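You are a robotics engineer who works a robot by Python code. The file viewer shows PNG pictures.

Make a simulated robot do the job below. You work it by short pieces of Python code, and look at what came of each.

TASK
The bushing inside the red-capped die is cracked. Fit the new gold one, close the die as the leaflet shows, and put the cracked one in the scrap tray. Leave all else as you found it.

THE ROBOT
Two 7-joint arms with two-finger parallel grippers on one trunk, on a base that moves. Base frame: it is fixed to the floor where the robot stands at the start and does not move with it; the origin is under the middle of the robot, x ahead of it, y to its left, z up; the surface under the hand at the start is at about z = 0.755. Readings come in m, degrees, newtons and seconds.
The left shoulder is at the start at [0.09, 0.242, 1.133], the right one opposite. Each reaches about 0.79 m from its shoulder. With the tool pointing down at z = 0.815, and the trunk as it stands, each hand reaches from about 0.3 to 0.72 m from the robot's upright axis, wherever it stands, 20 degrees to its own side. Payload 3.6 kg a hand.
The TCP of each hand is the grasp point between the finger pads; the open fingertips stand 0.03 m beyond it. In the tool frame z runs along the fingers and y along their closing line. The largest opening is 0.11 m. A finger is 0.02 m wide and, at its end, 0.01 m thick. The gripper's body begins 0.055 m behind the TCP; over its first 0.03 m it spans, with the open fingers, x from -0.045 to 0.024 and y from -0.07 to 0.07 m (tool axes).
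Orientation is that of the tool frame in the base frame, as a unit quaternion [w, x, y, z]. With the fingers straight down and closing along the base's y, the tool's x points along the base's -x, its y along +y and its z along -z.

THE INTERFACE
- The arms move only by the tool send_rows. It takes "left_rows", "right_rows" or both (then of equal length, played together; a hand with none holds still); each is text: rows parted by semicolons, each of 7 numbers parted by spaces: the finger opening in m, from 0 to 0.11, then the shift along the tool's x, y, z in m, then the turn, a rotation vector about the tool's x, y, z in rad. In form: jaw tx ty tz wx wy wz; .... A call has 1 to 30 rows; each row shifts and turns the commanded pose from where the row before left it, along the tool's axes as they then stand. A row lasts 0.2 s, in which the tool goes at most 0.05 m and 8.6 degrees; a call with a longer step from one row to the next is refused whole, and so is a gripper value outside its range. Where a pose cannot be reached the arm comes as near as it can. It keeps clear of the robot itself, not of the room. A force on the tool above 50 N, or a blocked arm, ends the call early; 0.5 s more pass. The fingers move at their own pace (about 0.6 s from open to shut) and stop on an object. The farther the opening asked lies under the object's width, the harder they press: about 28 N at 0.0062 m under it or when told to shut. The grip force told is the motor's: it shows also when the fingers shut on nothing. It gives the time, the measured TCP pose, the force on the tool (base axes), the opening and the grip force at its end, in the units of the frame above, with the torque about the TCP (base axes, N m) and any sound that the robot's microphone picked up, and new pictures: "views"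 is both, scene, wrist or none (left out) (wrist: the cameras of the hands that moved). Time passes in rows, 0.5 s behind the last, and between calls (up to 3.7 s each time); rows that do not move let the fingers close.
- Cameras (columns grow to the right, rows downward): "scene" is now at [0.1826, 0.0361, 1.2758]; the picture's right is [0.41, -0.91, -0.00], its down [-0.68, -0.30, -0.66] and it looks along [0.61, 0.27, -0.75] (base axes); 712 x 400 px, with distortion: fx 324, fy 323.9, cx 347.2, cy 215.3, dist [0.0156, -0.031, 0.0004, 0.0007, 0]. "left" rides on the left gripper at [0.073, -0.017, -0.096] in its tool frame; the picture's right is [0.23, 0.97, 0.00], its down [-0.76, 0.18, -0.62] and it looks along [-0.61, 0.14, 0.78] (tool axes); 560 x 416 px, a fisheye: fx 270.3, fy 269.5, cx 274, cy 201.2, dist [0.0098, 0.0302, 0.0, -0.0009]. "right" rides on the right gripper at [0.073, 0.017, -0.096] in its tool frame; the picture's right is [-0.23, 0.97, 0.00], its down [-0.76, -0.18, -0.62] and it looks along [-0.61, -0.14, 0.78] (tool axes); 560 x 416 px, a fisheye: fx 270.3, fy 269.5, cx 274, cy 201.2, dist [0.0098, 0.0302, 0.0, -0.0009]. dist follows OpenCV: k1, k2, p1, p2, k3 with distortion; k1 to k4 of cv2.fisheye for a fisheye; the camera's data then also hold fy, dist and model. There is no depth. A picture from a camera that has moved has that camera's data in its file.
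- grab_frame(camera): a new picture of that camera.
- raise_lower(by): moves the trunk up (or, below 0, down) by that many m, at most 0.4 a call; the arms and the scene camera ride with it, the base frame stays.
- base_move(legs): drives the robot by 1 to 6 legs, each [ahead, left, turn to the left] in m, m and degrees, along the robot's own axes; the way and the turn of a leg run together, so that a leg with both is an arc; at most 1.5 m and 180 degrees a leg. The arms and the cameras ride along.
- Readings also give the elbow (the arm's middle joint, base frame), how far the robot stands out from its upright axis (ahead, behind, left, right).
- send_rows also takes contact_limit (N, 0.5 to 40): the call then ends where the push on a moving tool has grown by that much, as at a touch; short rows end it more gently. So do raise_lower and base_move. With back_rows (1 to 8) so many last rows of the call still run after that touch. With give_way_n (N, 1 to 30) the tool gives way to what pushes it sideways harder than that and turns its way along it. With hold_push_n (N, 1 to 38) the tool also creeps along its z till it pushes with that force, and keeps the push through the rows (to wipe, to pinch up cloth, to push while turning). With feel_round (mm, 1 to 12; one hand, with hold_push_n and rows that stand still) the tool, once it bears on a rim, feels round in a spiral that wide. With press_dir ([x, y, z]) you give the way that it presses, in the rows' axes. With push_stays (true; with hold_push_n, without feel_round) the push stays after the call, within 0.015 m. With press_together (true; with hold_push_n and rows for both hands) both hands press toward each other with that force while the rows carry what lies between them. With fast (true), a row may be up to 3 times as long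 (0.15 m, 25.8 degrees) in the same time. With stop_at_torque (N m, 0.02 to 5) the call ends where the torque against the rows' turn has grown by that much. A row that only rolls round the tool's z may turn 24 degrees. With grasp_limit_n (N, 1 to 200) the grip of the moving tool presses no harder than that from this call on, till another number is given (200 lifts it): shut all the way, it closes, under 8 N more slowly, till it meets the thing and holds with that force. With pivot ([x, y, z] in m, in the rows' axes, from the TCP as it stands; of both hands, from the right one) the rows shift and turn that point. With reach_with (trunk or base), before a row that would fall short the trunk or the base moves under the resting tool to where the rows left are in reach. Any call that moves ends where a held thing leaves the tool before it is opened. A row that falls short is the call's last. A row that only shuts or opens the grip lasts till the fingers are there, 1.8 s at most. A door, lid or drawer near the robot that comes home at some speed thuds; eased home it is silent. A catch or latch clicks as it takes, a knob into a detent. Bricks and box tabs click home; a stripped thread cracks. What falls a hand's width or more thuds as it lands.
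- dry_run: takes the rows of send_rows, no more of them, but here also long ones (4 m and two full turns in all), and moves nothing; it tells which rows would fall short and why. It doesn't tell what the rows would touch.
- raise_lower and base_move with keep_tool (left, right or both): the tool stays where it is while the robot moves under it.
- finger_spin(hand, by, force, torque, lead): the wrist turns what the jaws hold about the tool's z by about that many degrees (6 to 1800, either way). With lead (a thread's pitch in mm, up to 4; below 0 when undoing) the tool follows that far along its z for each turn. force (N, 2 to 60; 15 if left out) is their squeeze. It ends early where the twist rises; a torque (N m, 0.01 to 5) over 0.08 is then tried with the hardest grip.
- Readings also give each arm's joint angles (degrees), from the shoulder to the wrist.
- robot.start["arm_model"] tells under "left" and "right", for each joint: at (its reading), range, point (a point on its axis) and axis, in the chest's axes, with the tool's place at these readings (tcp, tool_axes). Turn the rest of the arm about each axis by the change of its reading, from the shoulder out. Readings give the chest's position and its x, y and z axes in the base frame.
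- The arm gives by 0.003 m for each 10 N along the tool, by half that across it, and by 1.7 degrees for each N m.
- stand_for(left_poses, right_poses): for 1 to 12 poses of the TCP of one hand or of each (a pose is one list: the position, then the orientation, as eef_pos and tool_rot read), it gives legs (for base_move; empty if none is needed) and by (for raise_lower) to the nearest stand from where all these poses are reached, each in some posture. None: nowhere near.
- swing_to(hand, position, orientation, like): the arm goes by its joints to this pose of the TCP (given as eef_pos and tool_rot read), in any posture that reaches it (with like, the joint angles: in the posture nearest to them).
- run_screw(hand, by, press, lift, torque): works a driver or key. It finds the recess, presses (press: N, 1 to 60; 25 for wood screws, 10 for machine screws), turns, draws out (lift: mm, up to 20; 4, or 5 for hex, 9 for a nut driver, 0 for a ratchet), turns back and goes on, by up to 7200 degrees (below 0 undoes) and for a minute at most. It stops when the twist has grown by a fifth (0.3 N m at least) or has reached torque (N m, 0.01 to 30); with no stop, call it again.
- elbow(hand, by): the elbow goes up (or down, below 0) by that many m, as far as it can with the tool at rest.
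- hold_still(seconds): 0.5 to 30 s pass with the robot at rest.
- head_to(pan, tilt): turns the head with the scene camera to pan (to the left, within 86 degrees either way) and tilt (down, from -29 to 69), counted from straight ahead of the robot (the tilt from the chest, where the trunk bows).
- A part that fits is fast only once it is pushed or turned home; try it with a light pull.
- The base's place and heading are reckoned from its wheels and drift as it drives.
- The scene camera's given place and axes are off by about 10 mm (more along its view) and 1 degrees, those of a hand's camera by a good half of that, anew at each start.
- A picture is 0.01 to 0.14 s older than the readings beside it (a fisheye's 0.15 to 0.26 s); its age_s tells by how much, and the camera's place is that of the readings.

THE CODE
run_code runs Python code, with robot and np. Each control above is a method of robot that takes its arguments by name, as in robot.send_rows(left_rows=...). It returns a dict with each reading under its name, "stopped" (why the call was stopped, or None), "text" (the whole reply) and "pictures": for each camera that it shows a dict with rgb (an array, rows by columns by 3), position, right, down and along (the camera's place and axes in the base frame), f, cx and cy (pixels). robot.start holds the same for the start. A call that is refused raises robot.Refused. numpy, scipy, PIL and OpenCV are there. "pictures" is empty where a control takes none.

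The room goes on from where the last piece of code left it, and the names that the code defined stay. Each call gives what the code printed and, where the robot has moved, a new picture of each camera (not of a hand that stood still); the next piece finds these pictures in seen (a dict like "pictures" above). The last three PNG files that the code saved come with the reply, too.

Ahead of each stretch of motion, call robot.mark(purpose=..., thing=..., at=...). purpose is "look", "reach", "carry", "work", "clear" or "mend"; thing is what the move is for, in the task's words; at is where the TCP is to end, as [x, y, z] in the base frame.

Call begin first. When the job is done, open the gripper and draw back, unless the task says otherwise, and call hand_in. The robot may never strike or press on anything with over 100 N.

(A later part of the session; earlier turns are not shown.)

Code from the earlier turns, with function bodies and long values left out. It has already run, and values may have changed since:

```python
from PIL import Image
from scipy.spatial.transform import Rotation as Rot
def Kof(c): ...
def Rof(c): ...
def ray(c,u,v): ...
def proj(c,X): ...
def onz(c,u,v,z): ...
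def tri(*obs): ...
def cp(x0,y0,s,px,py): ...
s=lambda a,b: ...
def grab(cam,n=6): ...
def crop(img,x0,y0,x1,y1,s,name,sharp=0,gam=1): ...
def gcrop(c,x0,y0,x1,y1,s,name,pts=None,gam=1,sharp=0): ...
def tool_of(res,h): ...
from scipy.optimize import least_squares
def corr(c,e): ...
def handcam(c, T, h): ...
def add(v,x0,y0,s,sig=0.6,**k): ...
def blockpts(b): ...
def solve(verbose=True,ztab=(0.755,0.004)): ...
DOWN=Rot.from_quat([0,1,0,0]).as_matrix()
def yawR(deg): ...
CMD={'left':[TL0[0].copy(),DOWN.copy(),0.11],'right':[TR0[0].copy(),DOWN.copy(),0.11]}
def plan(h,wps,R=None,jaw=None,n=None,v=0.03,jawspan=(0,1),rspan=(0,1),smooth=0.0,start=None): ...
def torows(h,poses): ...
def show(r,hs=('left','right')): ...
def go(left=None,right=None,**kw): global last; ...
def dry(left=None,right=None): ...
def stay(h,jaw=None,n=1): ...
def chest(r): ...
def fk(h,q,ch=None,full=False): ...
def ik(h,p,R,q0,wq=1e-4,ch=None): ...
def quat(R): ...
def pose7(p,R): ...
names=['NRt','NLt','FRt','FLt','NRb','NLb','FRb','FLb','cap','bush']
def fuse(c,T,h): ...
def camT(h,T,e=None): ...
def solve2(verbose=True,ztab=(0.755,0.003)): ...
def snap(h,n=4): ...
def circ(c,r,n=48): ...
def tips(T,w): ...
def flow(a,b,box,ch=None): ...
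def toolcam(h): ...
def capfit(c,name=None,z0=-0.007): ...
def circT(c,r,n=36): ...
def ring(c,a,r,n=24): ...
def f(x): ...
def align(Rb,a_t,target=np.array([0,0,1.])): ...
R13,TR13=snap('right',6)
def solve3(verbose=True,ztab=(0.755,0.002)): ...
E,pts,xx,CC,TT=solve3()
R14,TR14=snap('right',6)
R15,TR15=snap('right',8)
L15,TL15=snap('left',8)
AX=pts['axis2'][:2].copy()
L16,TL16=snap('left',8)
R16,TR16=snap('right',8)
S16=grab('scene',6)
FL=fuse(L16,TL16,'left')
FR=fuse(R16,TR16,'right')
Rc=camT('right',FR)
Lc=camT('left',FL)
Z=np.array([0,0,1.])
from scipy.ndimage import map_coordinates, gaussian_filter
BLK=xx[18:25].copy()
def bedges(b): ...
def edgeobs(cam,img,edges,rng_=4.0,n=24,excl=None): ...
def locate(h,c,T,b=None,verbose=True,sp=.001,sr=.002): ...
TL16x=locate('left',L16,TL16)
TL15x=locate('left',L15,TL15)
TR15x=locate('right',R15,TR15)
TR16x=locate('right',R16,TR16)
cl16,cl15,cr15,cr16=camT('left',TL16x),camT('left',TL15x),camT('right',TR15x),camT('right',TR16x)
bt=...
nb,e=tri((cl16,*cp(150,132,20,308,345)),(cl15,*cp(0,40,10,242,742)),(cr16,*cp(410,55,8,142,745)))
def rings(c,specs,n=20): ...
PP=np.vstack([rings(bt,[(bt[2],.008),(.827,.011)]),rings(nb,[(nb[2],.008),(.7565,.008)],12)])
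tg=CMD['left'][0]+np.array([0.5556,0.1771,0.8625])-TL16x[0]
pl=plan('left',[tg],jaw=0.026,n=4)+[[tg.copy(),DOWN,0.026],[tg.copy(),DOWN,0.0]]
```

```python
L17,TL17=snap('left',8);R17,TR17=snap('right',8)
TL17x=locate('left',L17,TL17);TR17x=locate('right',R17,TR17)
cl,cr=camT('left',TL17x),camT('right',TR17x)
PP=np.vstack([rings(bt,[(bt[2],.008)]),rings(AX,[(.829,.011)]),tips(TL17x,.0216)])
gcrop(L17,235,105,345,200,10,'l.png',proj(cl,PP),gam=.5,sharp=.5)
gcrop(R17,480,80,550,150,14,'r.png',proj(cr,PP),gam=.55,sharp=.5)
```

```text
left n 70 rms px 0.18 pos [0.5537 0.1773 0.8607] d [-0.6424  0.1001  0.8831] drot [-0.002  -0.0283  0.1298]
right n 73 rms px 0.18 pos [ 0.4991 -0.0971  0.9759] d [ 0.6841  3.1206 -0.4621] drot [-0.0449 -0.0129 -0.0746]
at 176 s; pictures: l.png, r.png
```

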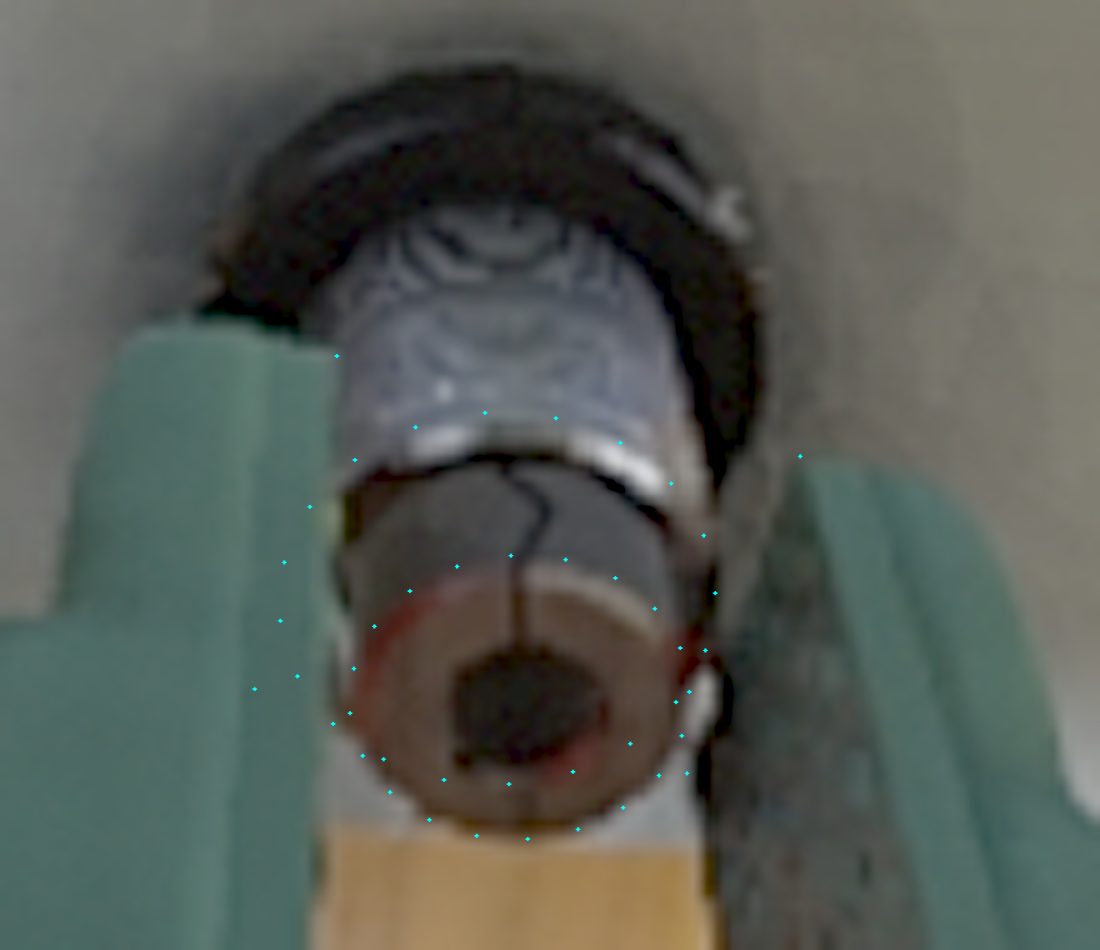

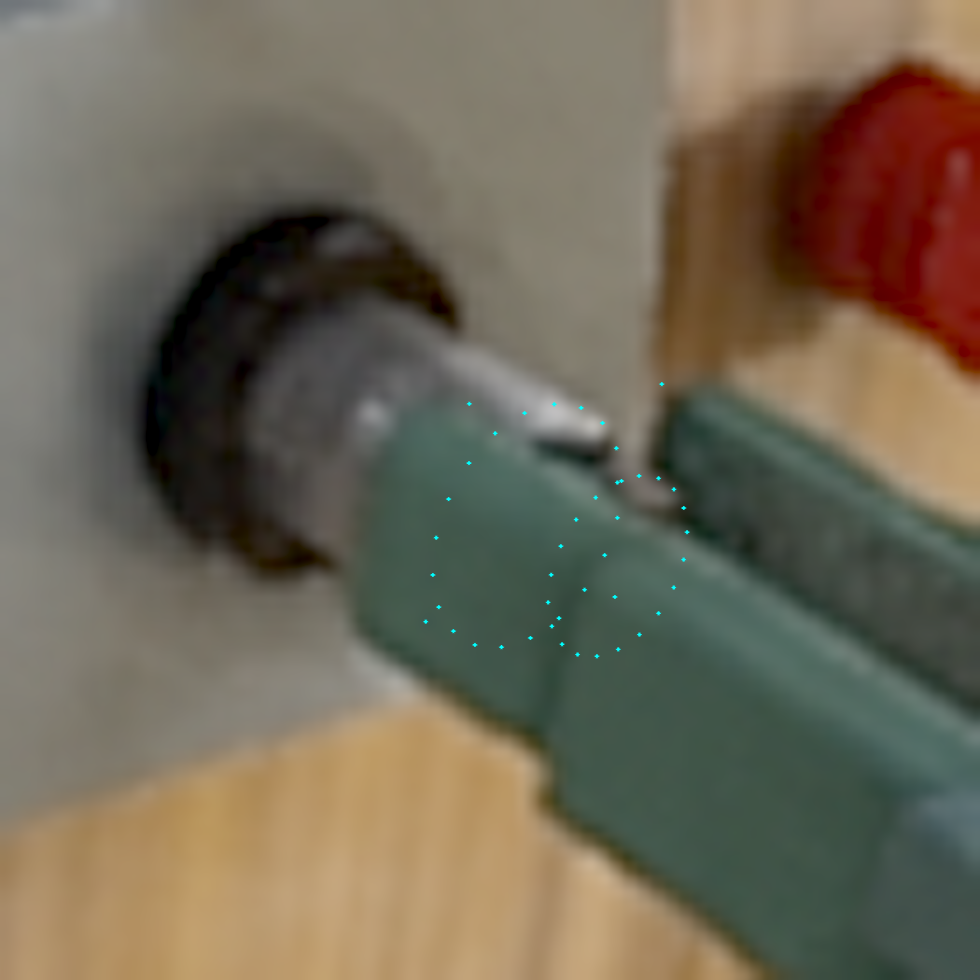

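```python
robot.mark(purpose="mend",thing="cracked bushing",at=[0.5555,0.1772,0.863])
p0=CMD['left'][0].copy(); tg=p0+[0.0015,0.0006,0.0027]
r=go(left=[[p0,DOWN,0.026],[tg,DOWN,0.026],[tg,DOWN,0.026],[tg,DOWN,0.0]])
```

```text
t 178.1 stopped None
left pos [0.5559 0.1753 0.8637] cmd [0.5557 0.1763 0.8647] rot err [0.23 0.   0.34] F [1.0, 0.8, 0.8] M [0.06, -0.04, -0.01] w 0.0152 g 13.9
["left joints allow a turn about the tool's z of: [290.0, -90.0]"]
at 178 s; pictures: scene, left
```

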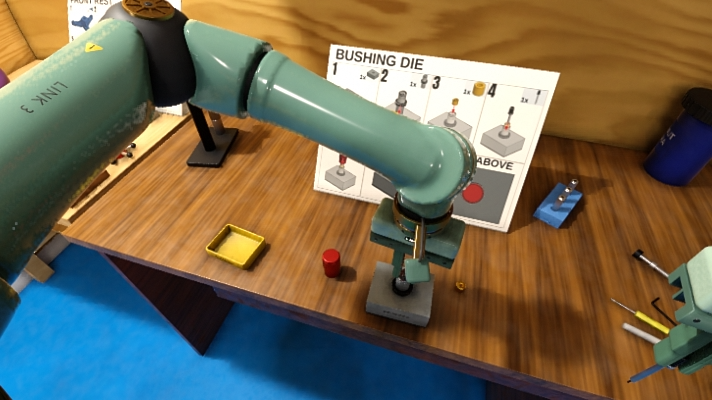

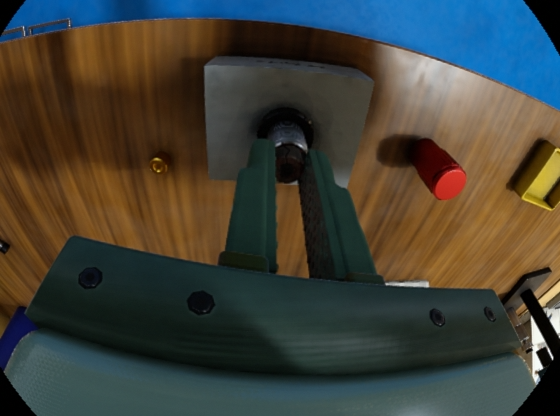

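```python
L18,TL18=snap('left',8); TL18x=locate('left',L18,TL18); BUSHSEAT=CMD['left'][0].copy()
robot.mark(purpose="carry",thing="cracked bushing",at=[0.523,0.493,0.795])
r=go(left=plan('left',[CMD['left'][0]+[0,0,0.028]],n=4),contact_limit=6)
```

```text
left n 64 rms px 0.15 pos [0.5557 0.176  0.8641] d [-0.0574 -0.007   0.1268] drot [-0.001  -0.0475  0.0193]
t 179.6 stopped None
left pos [0.5564 0.1776 0.8919] cmd [0.5557 0.1763 0.8927] rot err [0.11 0.11 0.34] F [1.2, -0.1, -0.5] M [0.02, -0.01, 0.01] w 0.0151 g 14.4
["left joints allow a turn about the tool's z of: [310.0, -90.0]"]
at 180 s; pictures: scene, left
```

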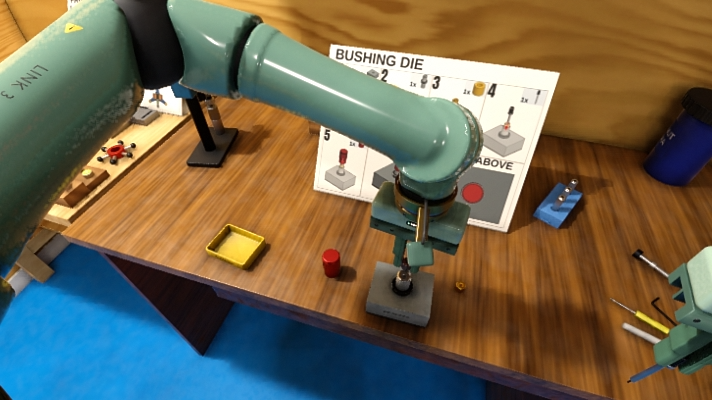

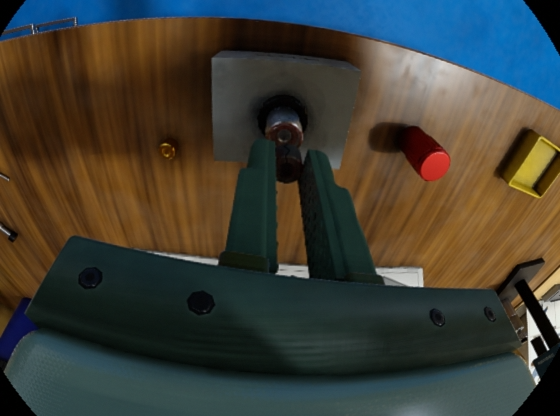

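```python
L19,TL19=snap('left',8); TL19x=locate('left',L19,TL19);R19,TR19=snap('right',8);TR19x=locate('right',R19,TR19)
cl,cr=camT('left',TL19x),camT('right',TR19x)
cT=toolcam('left')
pb=proj(cT,np.vstack([circT([0,0,.0245],.008,16),circT([0,0,.0385],.008,16)]))
a=gcrop(L18,255,95,320,195,10,None,pb,gam=.5,sharp=.5);b=gcrop(L19,255,95,320,195,10,None,np.vstack([pb,proj(cl,rings(AX,[(.8305,.011)]))]),gam=.5,sharp=.5)
Image.fromarray(np.hstack([a,b])).save('l.png')
gcrop(R19,480,80,560,150,14,'r.png',proj(cr,np.vstack([rings(AX,[(.8305,.011)]),TL19x[0]+np.vstack([circT([0,0,.0245],.008,16),circT([0,0,.0385],.008,16)])@TL19x[1].T])),gam=.55,sharp=.5)
cl15=camT('left',TL15x)
print([onz(cl15,u,v,.777) for u,v in[(370,49),(450,83),(421,139),(350,116)]])
gcrop(L15,335,35,465,150,6,'t.png',proj(cl15,[[.523,.493,.758],[.523,.493,.777]]))
```

```text
left n 59 rms px 0.25 pos [0.5583 0.1774 0.8892] d [ 2.0268 -0.2981 -3.2836] drot [ 0.0139  0.0357 -0.0109]
right n 83 rms px 0.12 pos [ 0.4992 -0.0984  0.976 ] d [ 0.6563  2.1676 -0.2369] drot [-0.0053  0.0124 -0.0169]
[array([0.4933, 0.446 , 0.777 ]), array([0.4925, 0.5357, 0.777 ]), array([0.5575, 0.5338, 0.777 ]), array([0.5577, 0.4503, 0.777 ])]
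at 180 s; pictures: l.png, r.png, t.png
```

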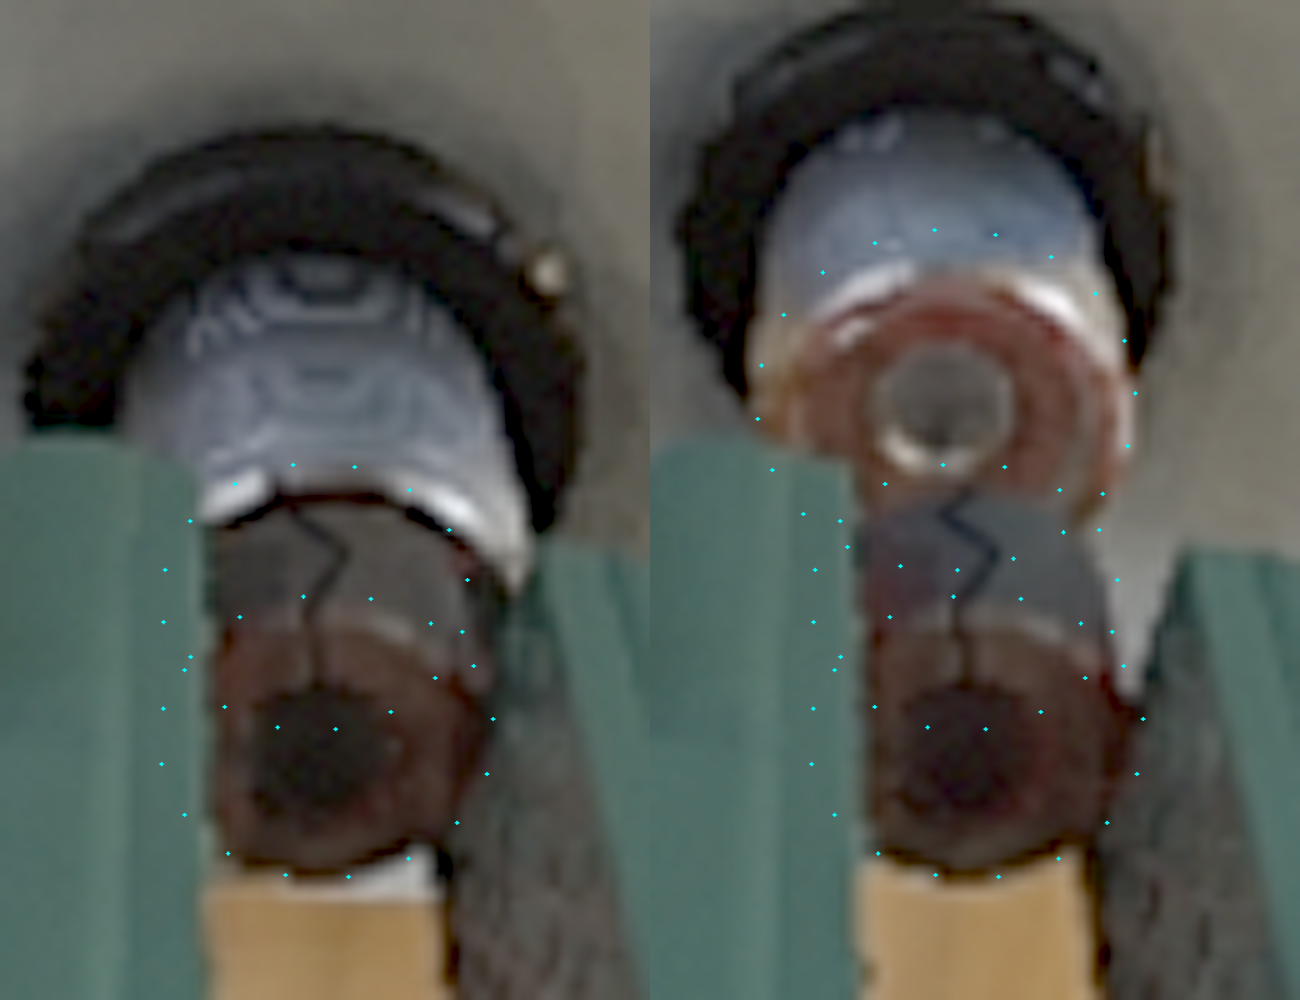

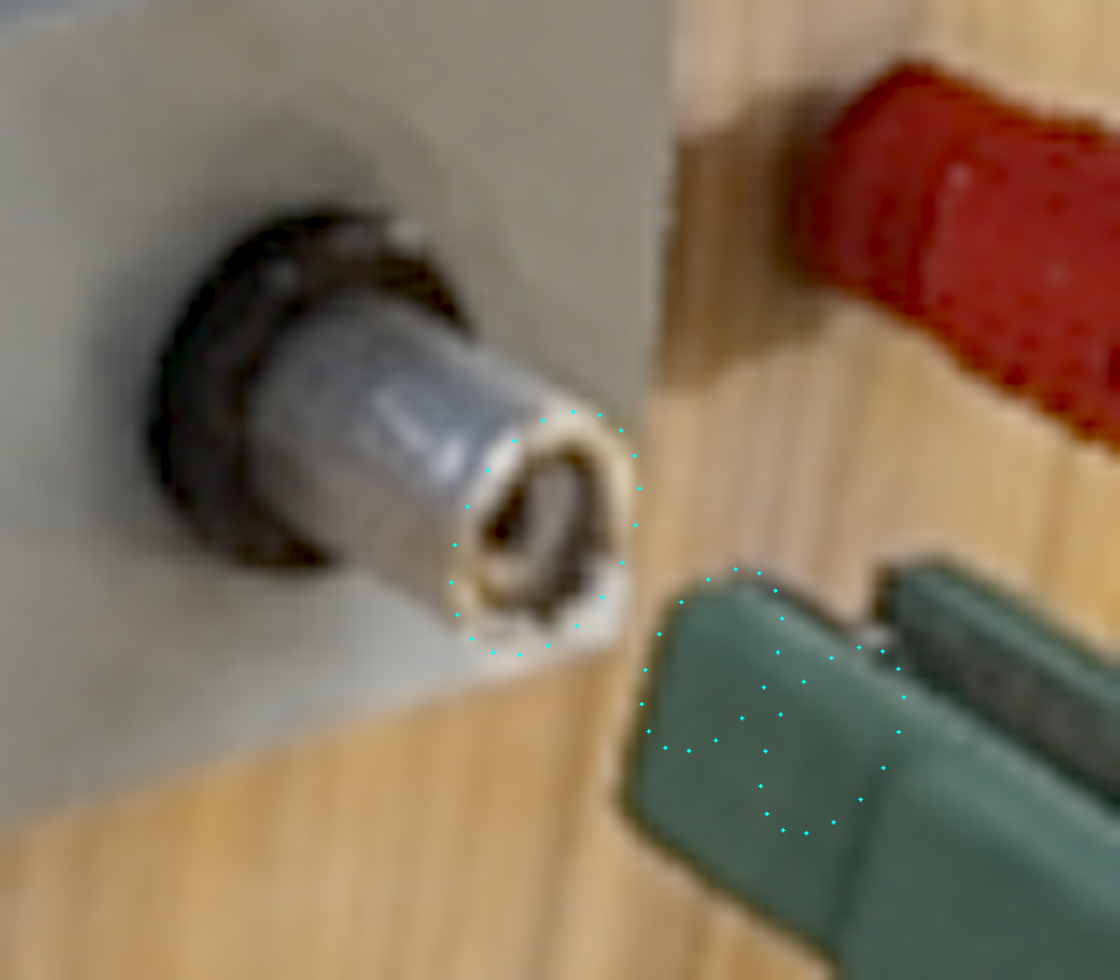

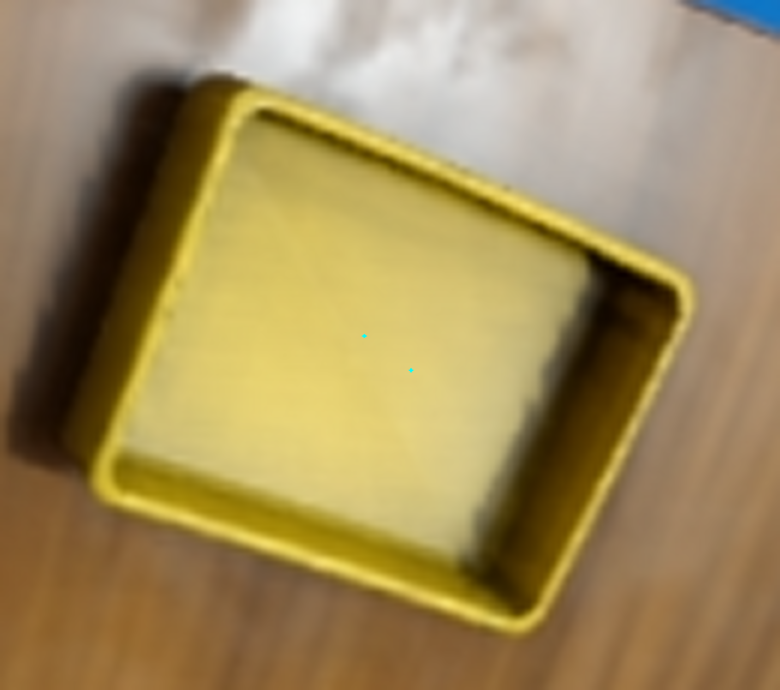

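```python
BUSHUP=CMD['left'][0].copy()
pl=plan('left',[[0.545,0.30,0.90],[0.524,0.492,0.875],[0.524,0.492,0.805]],n=14,smooth=0.05)
dry(left=pl)
r=go(left=pl)
r=go(left=plan('left',[CMD['left'][0]+[0,0,-0.013]],n=5),contact_limit=2.5)
```

```text
every row is in reach
t 182.9 stopped None
left pos [0.5224 0.4911 0.8052] cmd [0.524 0.492 0.805] rot err [0.11 0.11 0.34] F [0.6, -0.2, -0.7] M [-0.01, 0.0, 0.0] w 0.0151 g 13.3
["left joints allow a turn about the tool's z of: [230.0, -110.0]"]
t 184.3 stopped stopped in row 5 (left hand): the force on the tool changed by as much as was asked; the commanded pose now lies on the row's line, as far along as the tool got
left pos [0.5222 0.4919 0.7944] cmd [0.5222 0.4919 0.7944] rot err [0.11 0.11 0.34] F [-0.9, 0.0, 0.3] M [0.01, 0.01, 0.01] w 0.0151 g 12.9
["left joints allow a turn about the tool's z of: [230.0, -110.0]", "stopped in row 5 (left hand): the force on the tool changed by as much as was asked; the commanded pose now lies on the row's line, as far along as the tool got"]
at 184 s; pictures: scene, left
```

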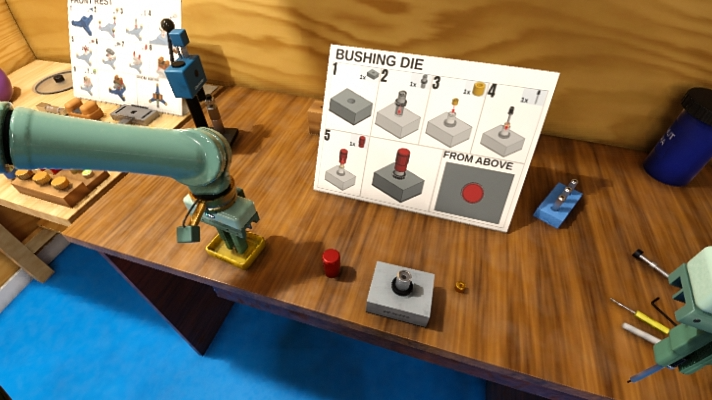

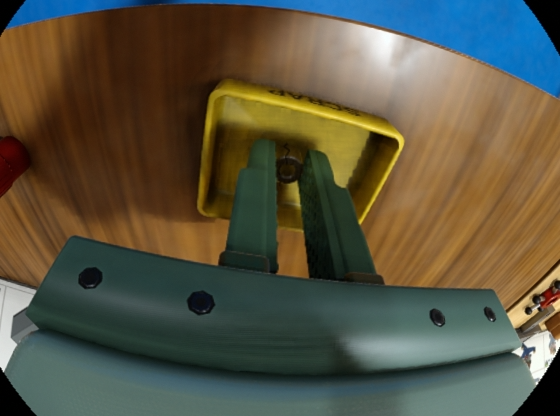

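```python
CMD['left'][0][:2]=[0.524,0.492]; p0=CMD['left'][0].copy()
robot.mark(purpose="clear",thing="cracked bushing",at=[0.524,0.492,0.84])
lp=[[p0.copy(),DOWN,0.026],[p0.copy(),DOWN,0.028]]
full=plan('left',[p0+[0,0,0.095],[0.585,0.28,0.905],[0.6176,0.0864,0.90],[0.6176,0.0864,0.822]],jaw=0.032,n=19,smooth=0.045,start=lp[-1])
for q in full: print(q[0])
dry(left=lp+full)
```

```text
[0.524  0.492  0.8048]
[0.524 0.492 0.821]
[0.524  0.492  0.8427]
[0.5242 0.4912 0.8696]
[0.5298 0.4717 0.8902]
[0.5396 0.4378 0.8934]
[0.5502 0.4008 0.8961]
[0.5615 0.3615 0.899 ]
[0.5732 0.3209 0.902 ]
[0.5843 0.2795 0.9044]
[0.5921 0.2379 0.9039]
[0.5989 0.1975 0.9029]
[0.6053 0.1594 0.9019]
[0.6112 0.1245 0.901 ]
[0.6162 0.0945 0.895 ]
[0.6176 0.0865 0.8703]
[0.6176 0.0864 0.8486]
[0.6176 0.0864 0.8324]
[0.6176 0.0864 0.822 ]
every row is in reach
at 184 s; pictures: scene
```

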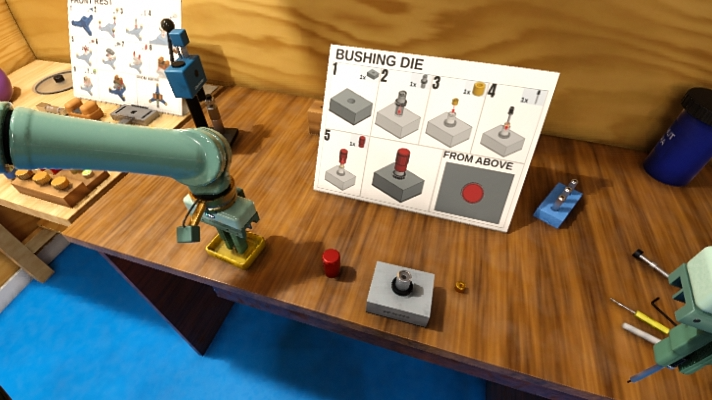

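```python
r=go(left=lp+plan('left',[p0+[0,0,0.04]],n=2,start=lp[-1]))
robot.mark(purpose="reach",thing="new gold bushing",at=[0.6176,0.0864,0.792])
r=go(left=plan('left',[p0+[0.002,-0.01,0.095],[0.585,0.28,0.905],[0.6176,0.0864,0.90],[0.6176,0.0864,0.822]],jaw=0.032,n=17,smooth=0.045))
print(r['left_joint angles'])
```

```text
t 186.2 stopped None
left pos [0.5217 0.4917 0.8379] cmd [0.524  0.492  0.8344] rot err [ 0.   -0.11 -0.11] F [0.1, -0.1, -0.2] M [0.0, 0.04, 0.01] w 0.0279 g 0.0
["left joints allow a turn about the tool's z of: [230.0, -110.0]"]
t 189.9 stopped None
left pos [0.6167 0.0859 0.8202] cmd [0.6176 0.0864 0.822 ] rot err [ 0.11 -0.34  0.11] F [0.4, -0.7, 1.1] M [-0.02, -0.01, 0.01] w 0.0308 g 0.1
["left joints allow a turn about the tool's z of: [270.0, -100.0]"]
[95.6, 1.3, -107.1, 69.9, 115.3, -85.5, 94.4]
at 190 s; pictures: scene, left
```

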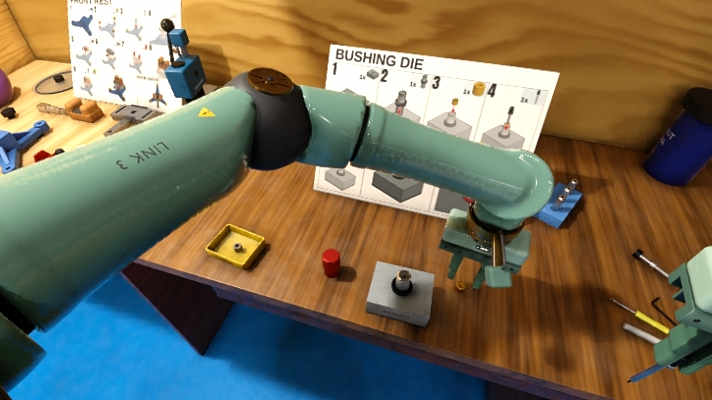

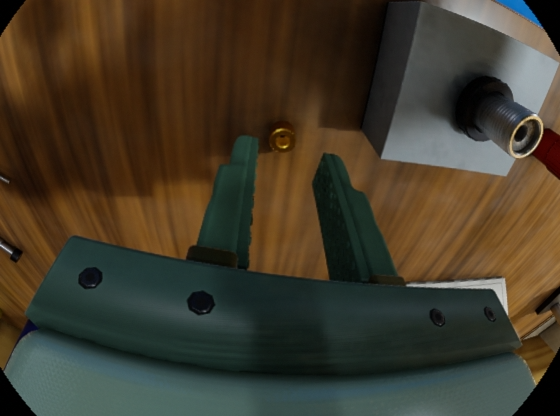

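```python
L20,TL20=snap('left',8); TL20x=locate('left',L20,TL20);R20,TR20=snap('right',8);TR20x=locate('right',R20,TR20)
cl,cr=camT('left',TL20x),camT('right',TR20x)
gcrop(L20,258,110,308,162,16,'b.png',proj(cl,rings(nb,[(nb[2],.008),(.756,.008)],16)),gam=.6,sharp=.5)
gcrop(L20,355,0,560,185,6,'l.png',proj(cl,np.vstack([rings(AX,[(.8305,.011)]),list(blockpts(BLK).values())])),gam=.6,sharp=.5)
gcrop(R20,400,115,480,185,12,'r.png',proj(cr,np.vstack([rings(nb,[(nb[2],.008),(.756,.008)],12),tips(TL20x,.031)])),gam=.6,sharp=.5)
```

```text
left n 49 rms px 0.11 pos [0.6182 0.0768 0.826 ] d [ 1.456  -9.5122  5.6384] drot [0.0132 0.0027 0.    ]
right n 88 rms px 0.06 pos [ 0.4992 -0.0981  0.9758] d [ 0.7103  2.6077 -0.4975] drot [-0.0456  0.0094 -0.0112]
at 190 s; pictures: b.png, l.png, r.png
```

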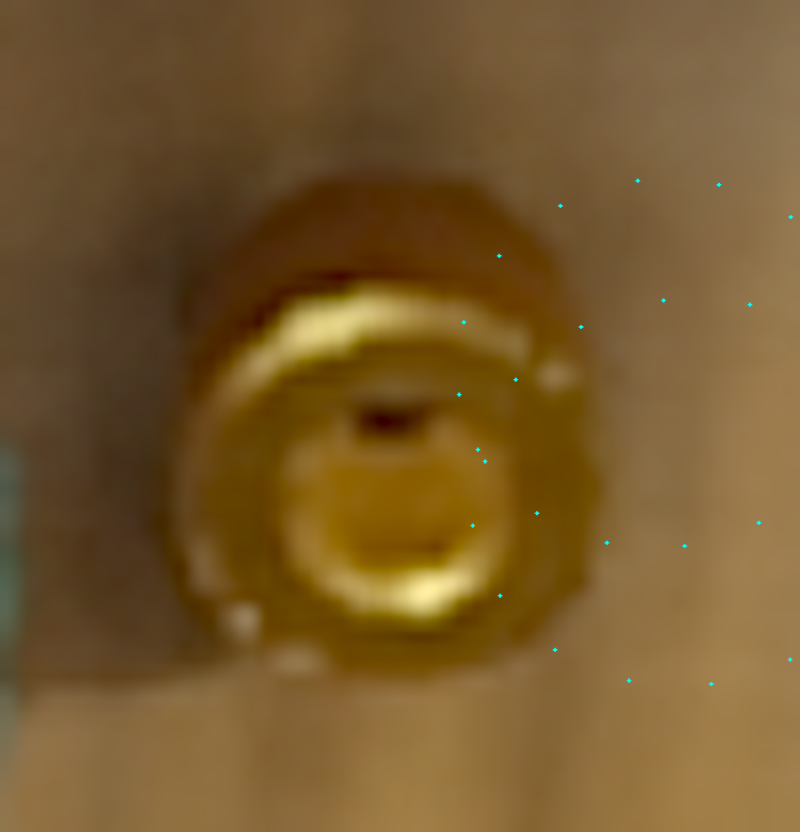

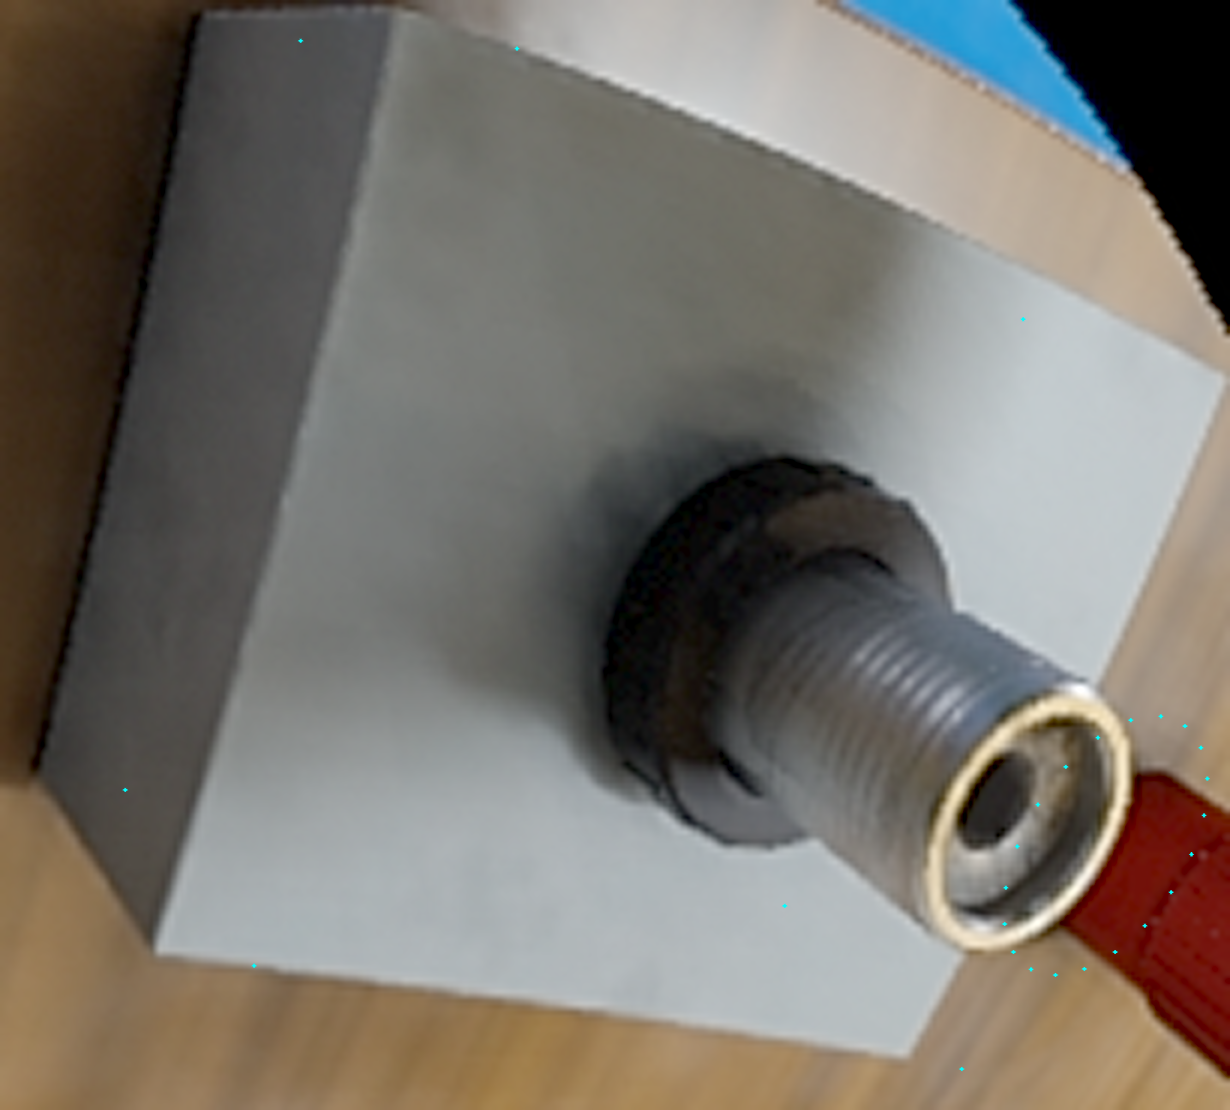

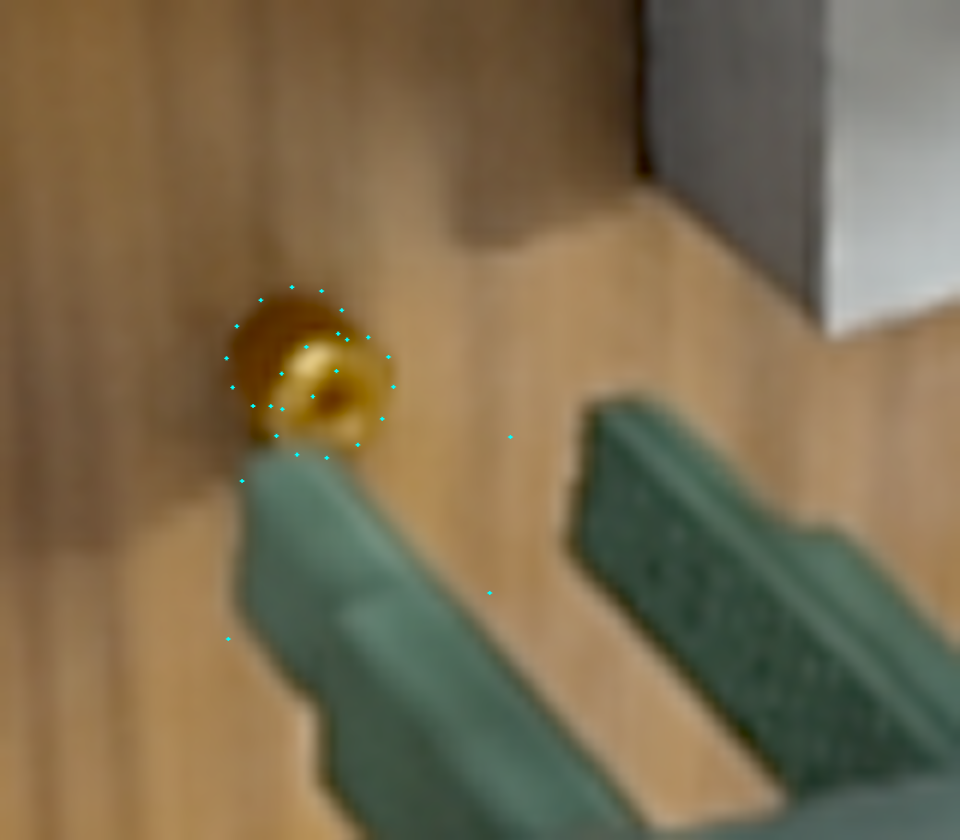

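```python
def locate_c(h,c,T,cor,b=None,sp=.0015,sr=.002):
    p=blockpts(BLK if b is None else b); F=fuse(c,T,h)
    def TT_(x): return (F[0]+x[:3],Rot.from_rotvec(x[3:]).as_matrix()@F[1])
    XX=np.array([p[n] for n in cor]);UV=np.array(list(cor.values()))
    so=least_squares(lambda x: np.r_[((proj(camT(h,TT_(x)),XX)-UV)/.5).ravel(),x[:3]/sp,x[3:]/sr],np.zeros(6),x_scale=.001)
    print(h,'pos',TT_(so.x)[0],'d',so.x[:3]*1000,np.degrees(so.x[3:]),'res',np.round(so.fun[:-6]*.5,1)); return TT_(so.x)
def cps(x0,y0,s,**k): return {n:cp(x0,y0,s,*v) for n,v in k.items()}
TL20x=locate_c('left',L20,TL20,cps(355,0,6,NRt=(397,8),NRb=(198,14),FRb=(36,772),FRt=(157,951),FLt=(908,1057),NLt=(1226,377)))
cl=camT('left',TL20x)
uv=cp(258,110,16,388,492)
nb2,e=tri((cl,*uv),(cr,*cp(400,115,12,331,393)),(cl15,*cp(0,40,10,242,742)));print(nb2,e)
for z in(.767,.768,.769): print(z,onz(cl,*uv,z)-TL20x[0])
print('rim',tri((cl,*cp(355,0,6,1029,822)),(cr,*cp(480,80,14,545,535))))
gcrop(L20,258,110,308,162,16,'b.png',proj(cl,rings(nb2,[(nb2[2],.0078),(.756,.0078)],16)),gam=.6,sharp=.5)
gcrop(L20,480,90,560,175,12,'l.png',proj(cl,np.vstack([rings(AX,[(.8305,.0105),(.8305,.0085),(.8265,.0085),(.8265,.004)])])),gam=.6,sharp=.5)
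```

```text
left pos [0.6168 0.0868 0.8261] d [0.029  0.4358 5.7404] [ 0.0676  0.0307 -0.0089] res [ 0.1 -0.2  0.3 -0.2  0.3  0.7 -0.6  0.  -0.   0.1  0.1 -0.2]
[0.6178 0.086  0.7674] [0.001, 0.0005, 0.0005]
0.767 [ 0.0022 -0.001  -0.0591]
0.768 [ 0.0017 -0.0011 -0.0581]
0.769 [ 0.0013 -0.0013 -0.0571]
rim (array([0.5563, 0.1768, 0.8301]), [0.0, 0.0])
at 190 s; pictures: b.png, l.png
```

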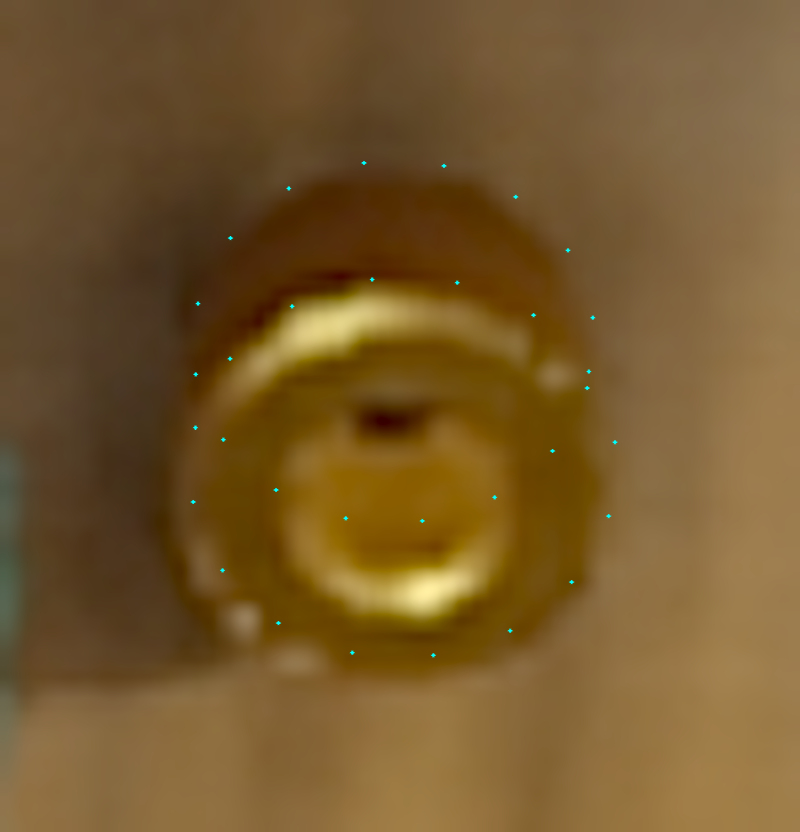

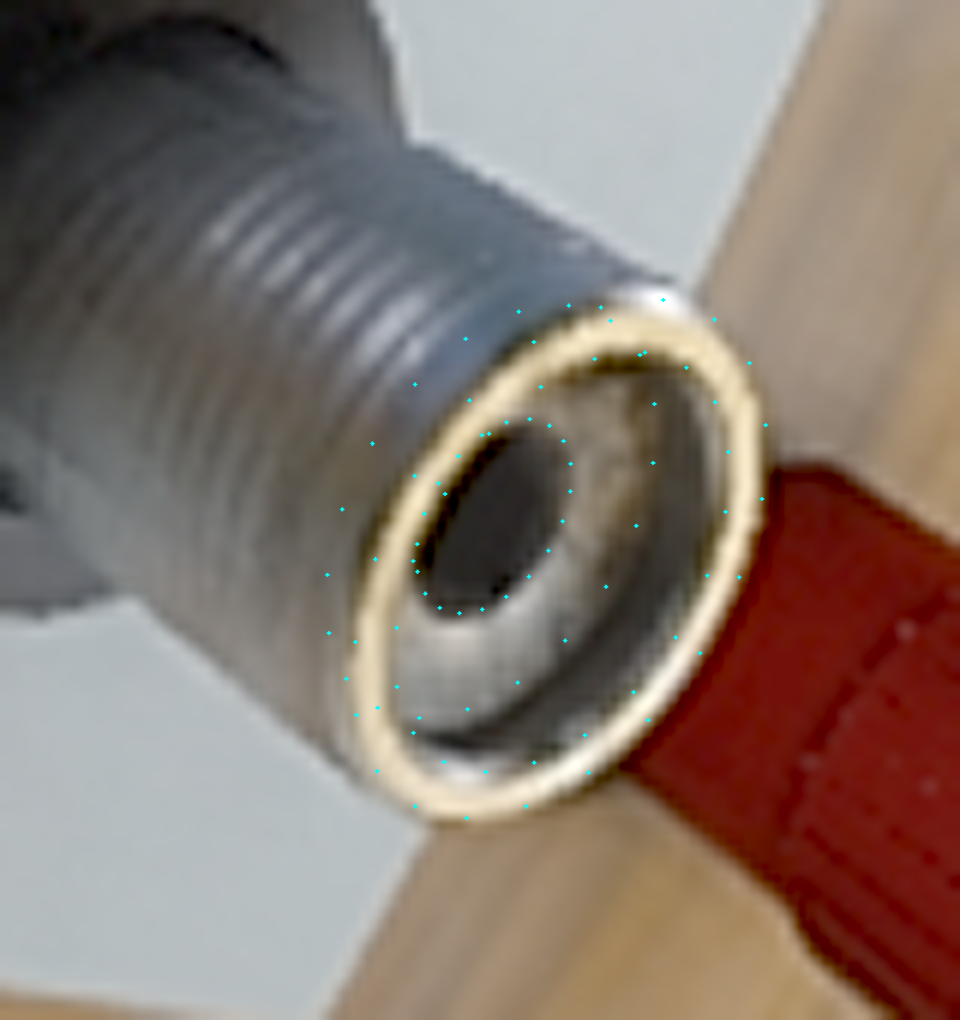

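```python
tg=CMD['left'][0]+[0.0013,-0.0012,-0.0323]
pl=plan('left',[tg],jaw=0.026,n=4)+[[tg.copy(),DOWN,0.026],[tg.copy(),DOWN,0.0]]
r=go(left=pl)
```

```text
t 191.8 stopped None
left pos [0.6194 0.0847 0.7898] cmd [0.6189 0.0852 0.7897] rot err [0.23 0.11 0.11] F [-0.6, -0.1, 1.7] M [0.0, 0.05, 0.01] w 0.0156 g 10.4
["left joints allow a turn about the tool's z of: [260.0, -100.0]"]
at 192 s; pictures: scene, left
```

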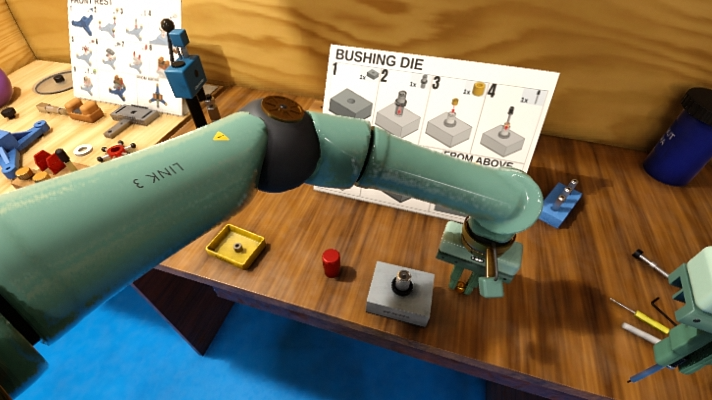

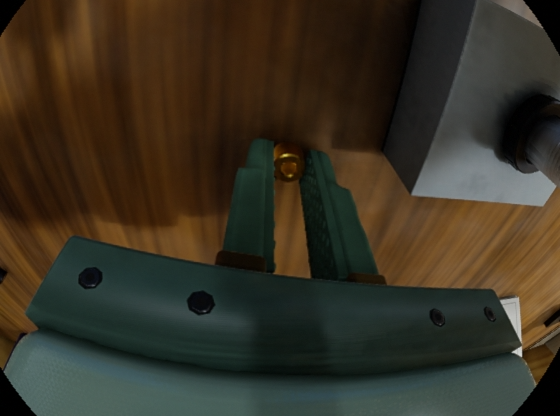

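```python
L21,TL21=snap('left',8);R21,TR21=snap('right',8)
a=gcrop(L19,255,130,320,195,10,None,pb,gam=.5,sharp=.5);b=gcrop(L21,255,130,320,195,10,None,pb,gam=.5,sharp=.5)
Image.fromarray(np.hstack([a,b])).save('l.png')
gcrop(R21,400,115,480,185,12,'r.png',proj(cr,np.vstack([rings(nb,[(nb[2],.008),(.756,.008)],12)])),gam=.6,sharp=.5)
gcrop(L21,370,0,560,215,5,'l2.png',gam=.6)
```

```text
at 192 s; pictures: l.png, r.png, l2.png
```

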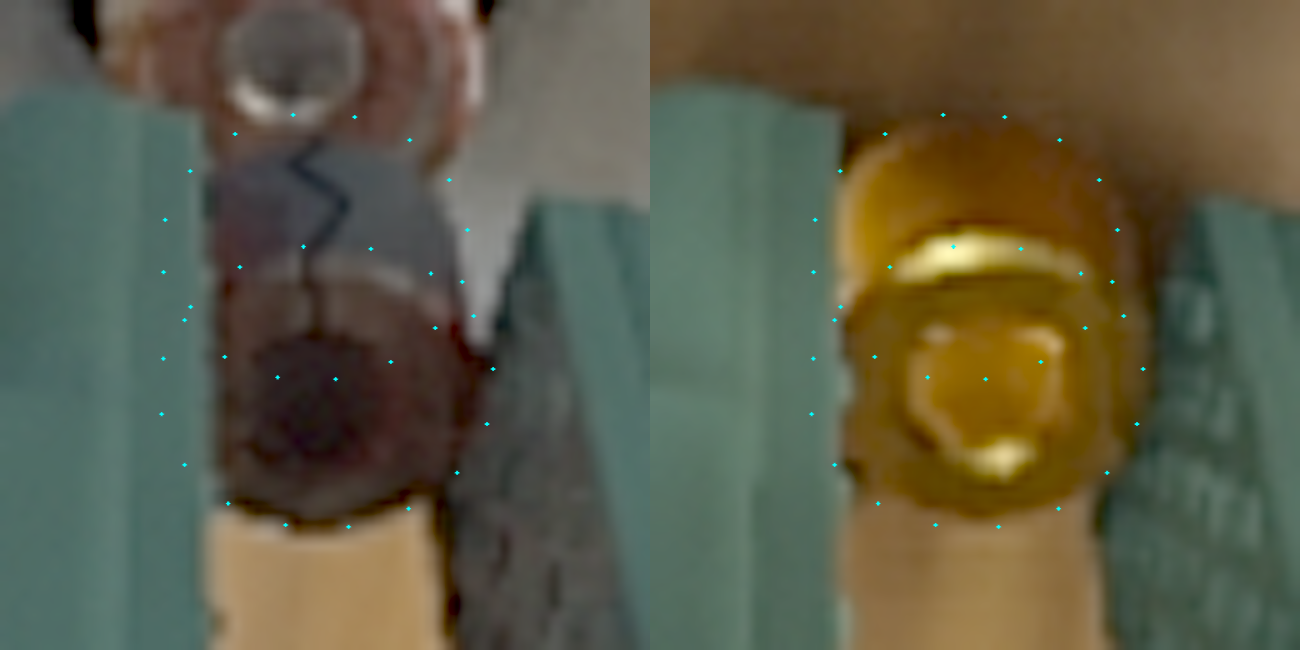

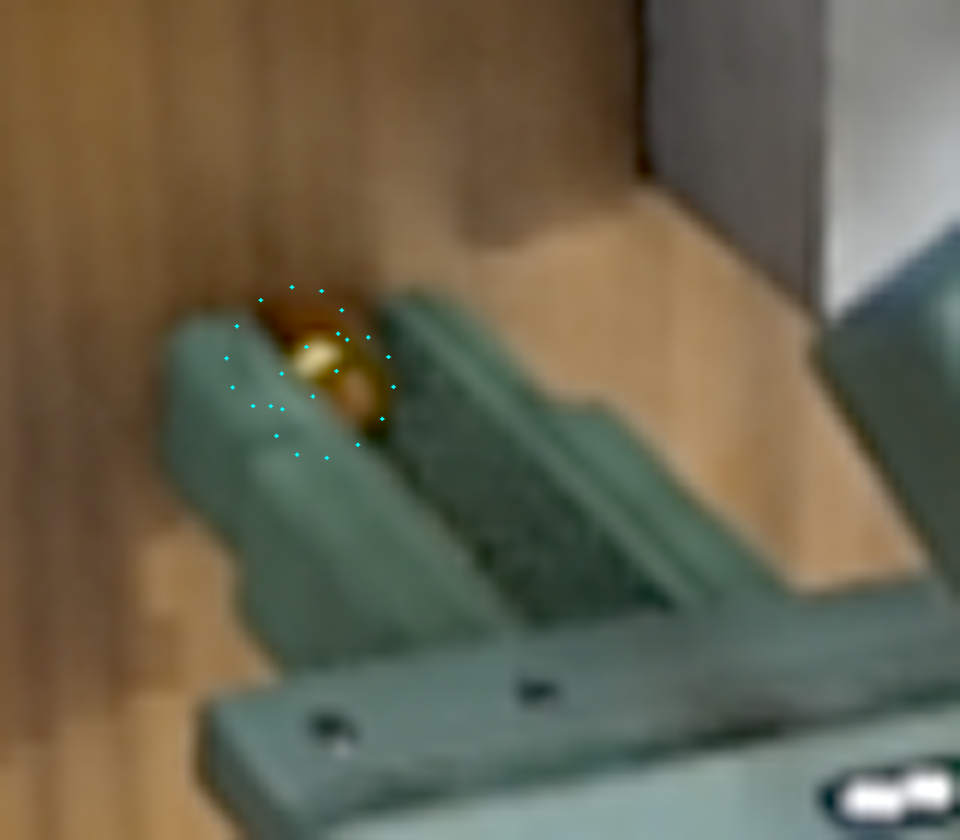

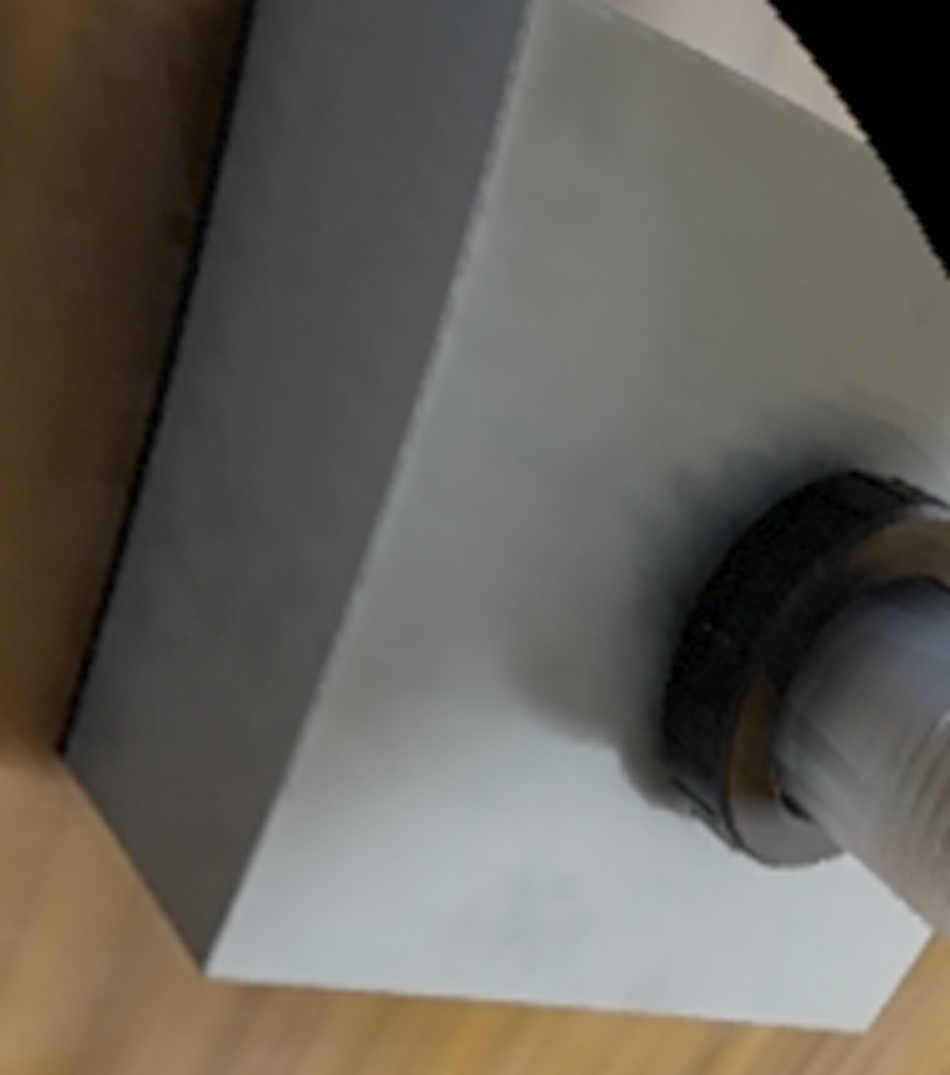

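```python
robot.mark(purpose="carry",thing="new gold bushing",at=[0.5563,0.1768,0.864])
p0=CMD['left'][0].copy()
hv=BUSHSEAT+[0.0008,0.0003,0.008]
pl=plan('left',[[p0[0],p0[1],0.885],[hv[0]+0.004,hv[1]-0.006,0.895],hv],n=12,smooth=0.028)
print(np.array([q[0] for q in pl]))
r=go(left=pl)
```

```text
[[0.6189 0.0852 0.7968]
 [0.6189 0.0852 0.8092]
 [0.6189 0.0852 0.8262]
 [0.6189 0.0852 0.8471]
 [0.6187 0.0855 0.8707]
 [0.6097 0.0987 0.8864]
 [0.5956 0.1192 0.889 ]
 [0.5824 0.1386 0.8913]
 [0.5706 0.1558 0.8932]
 [0.5615 0.1692 0.8897]
 [0.5578 0.1746 0.8794]
 [0.5565 0.1766 0.8727]]
t 194.6 stopped None
left pos [0.5562 0.1771 0.8746] cmd [0.5565 0.1766 0.8727] rot err [0.23 0.   0.11] F [-0.5, 0.6, -0.2] M [0.0, 0.01, 0.0] w 0.0153 g 13.2
["left joints allow a turn about the tool's z of: [310.0, -90.0]"]
at 195 s; pictures: scene, left
```

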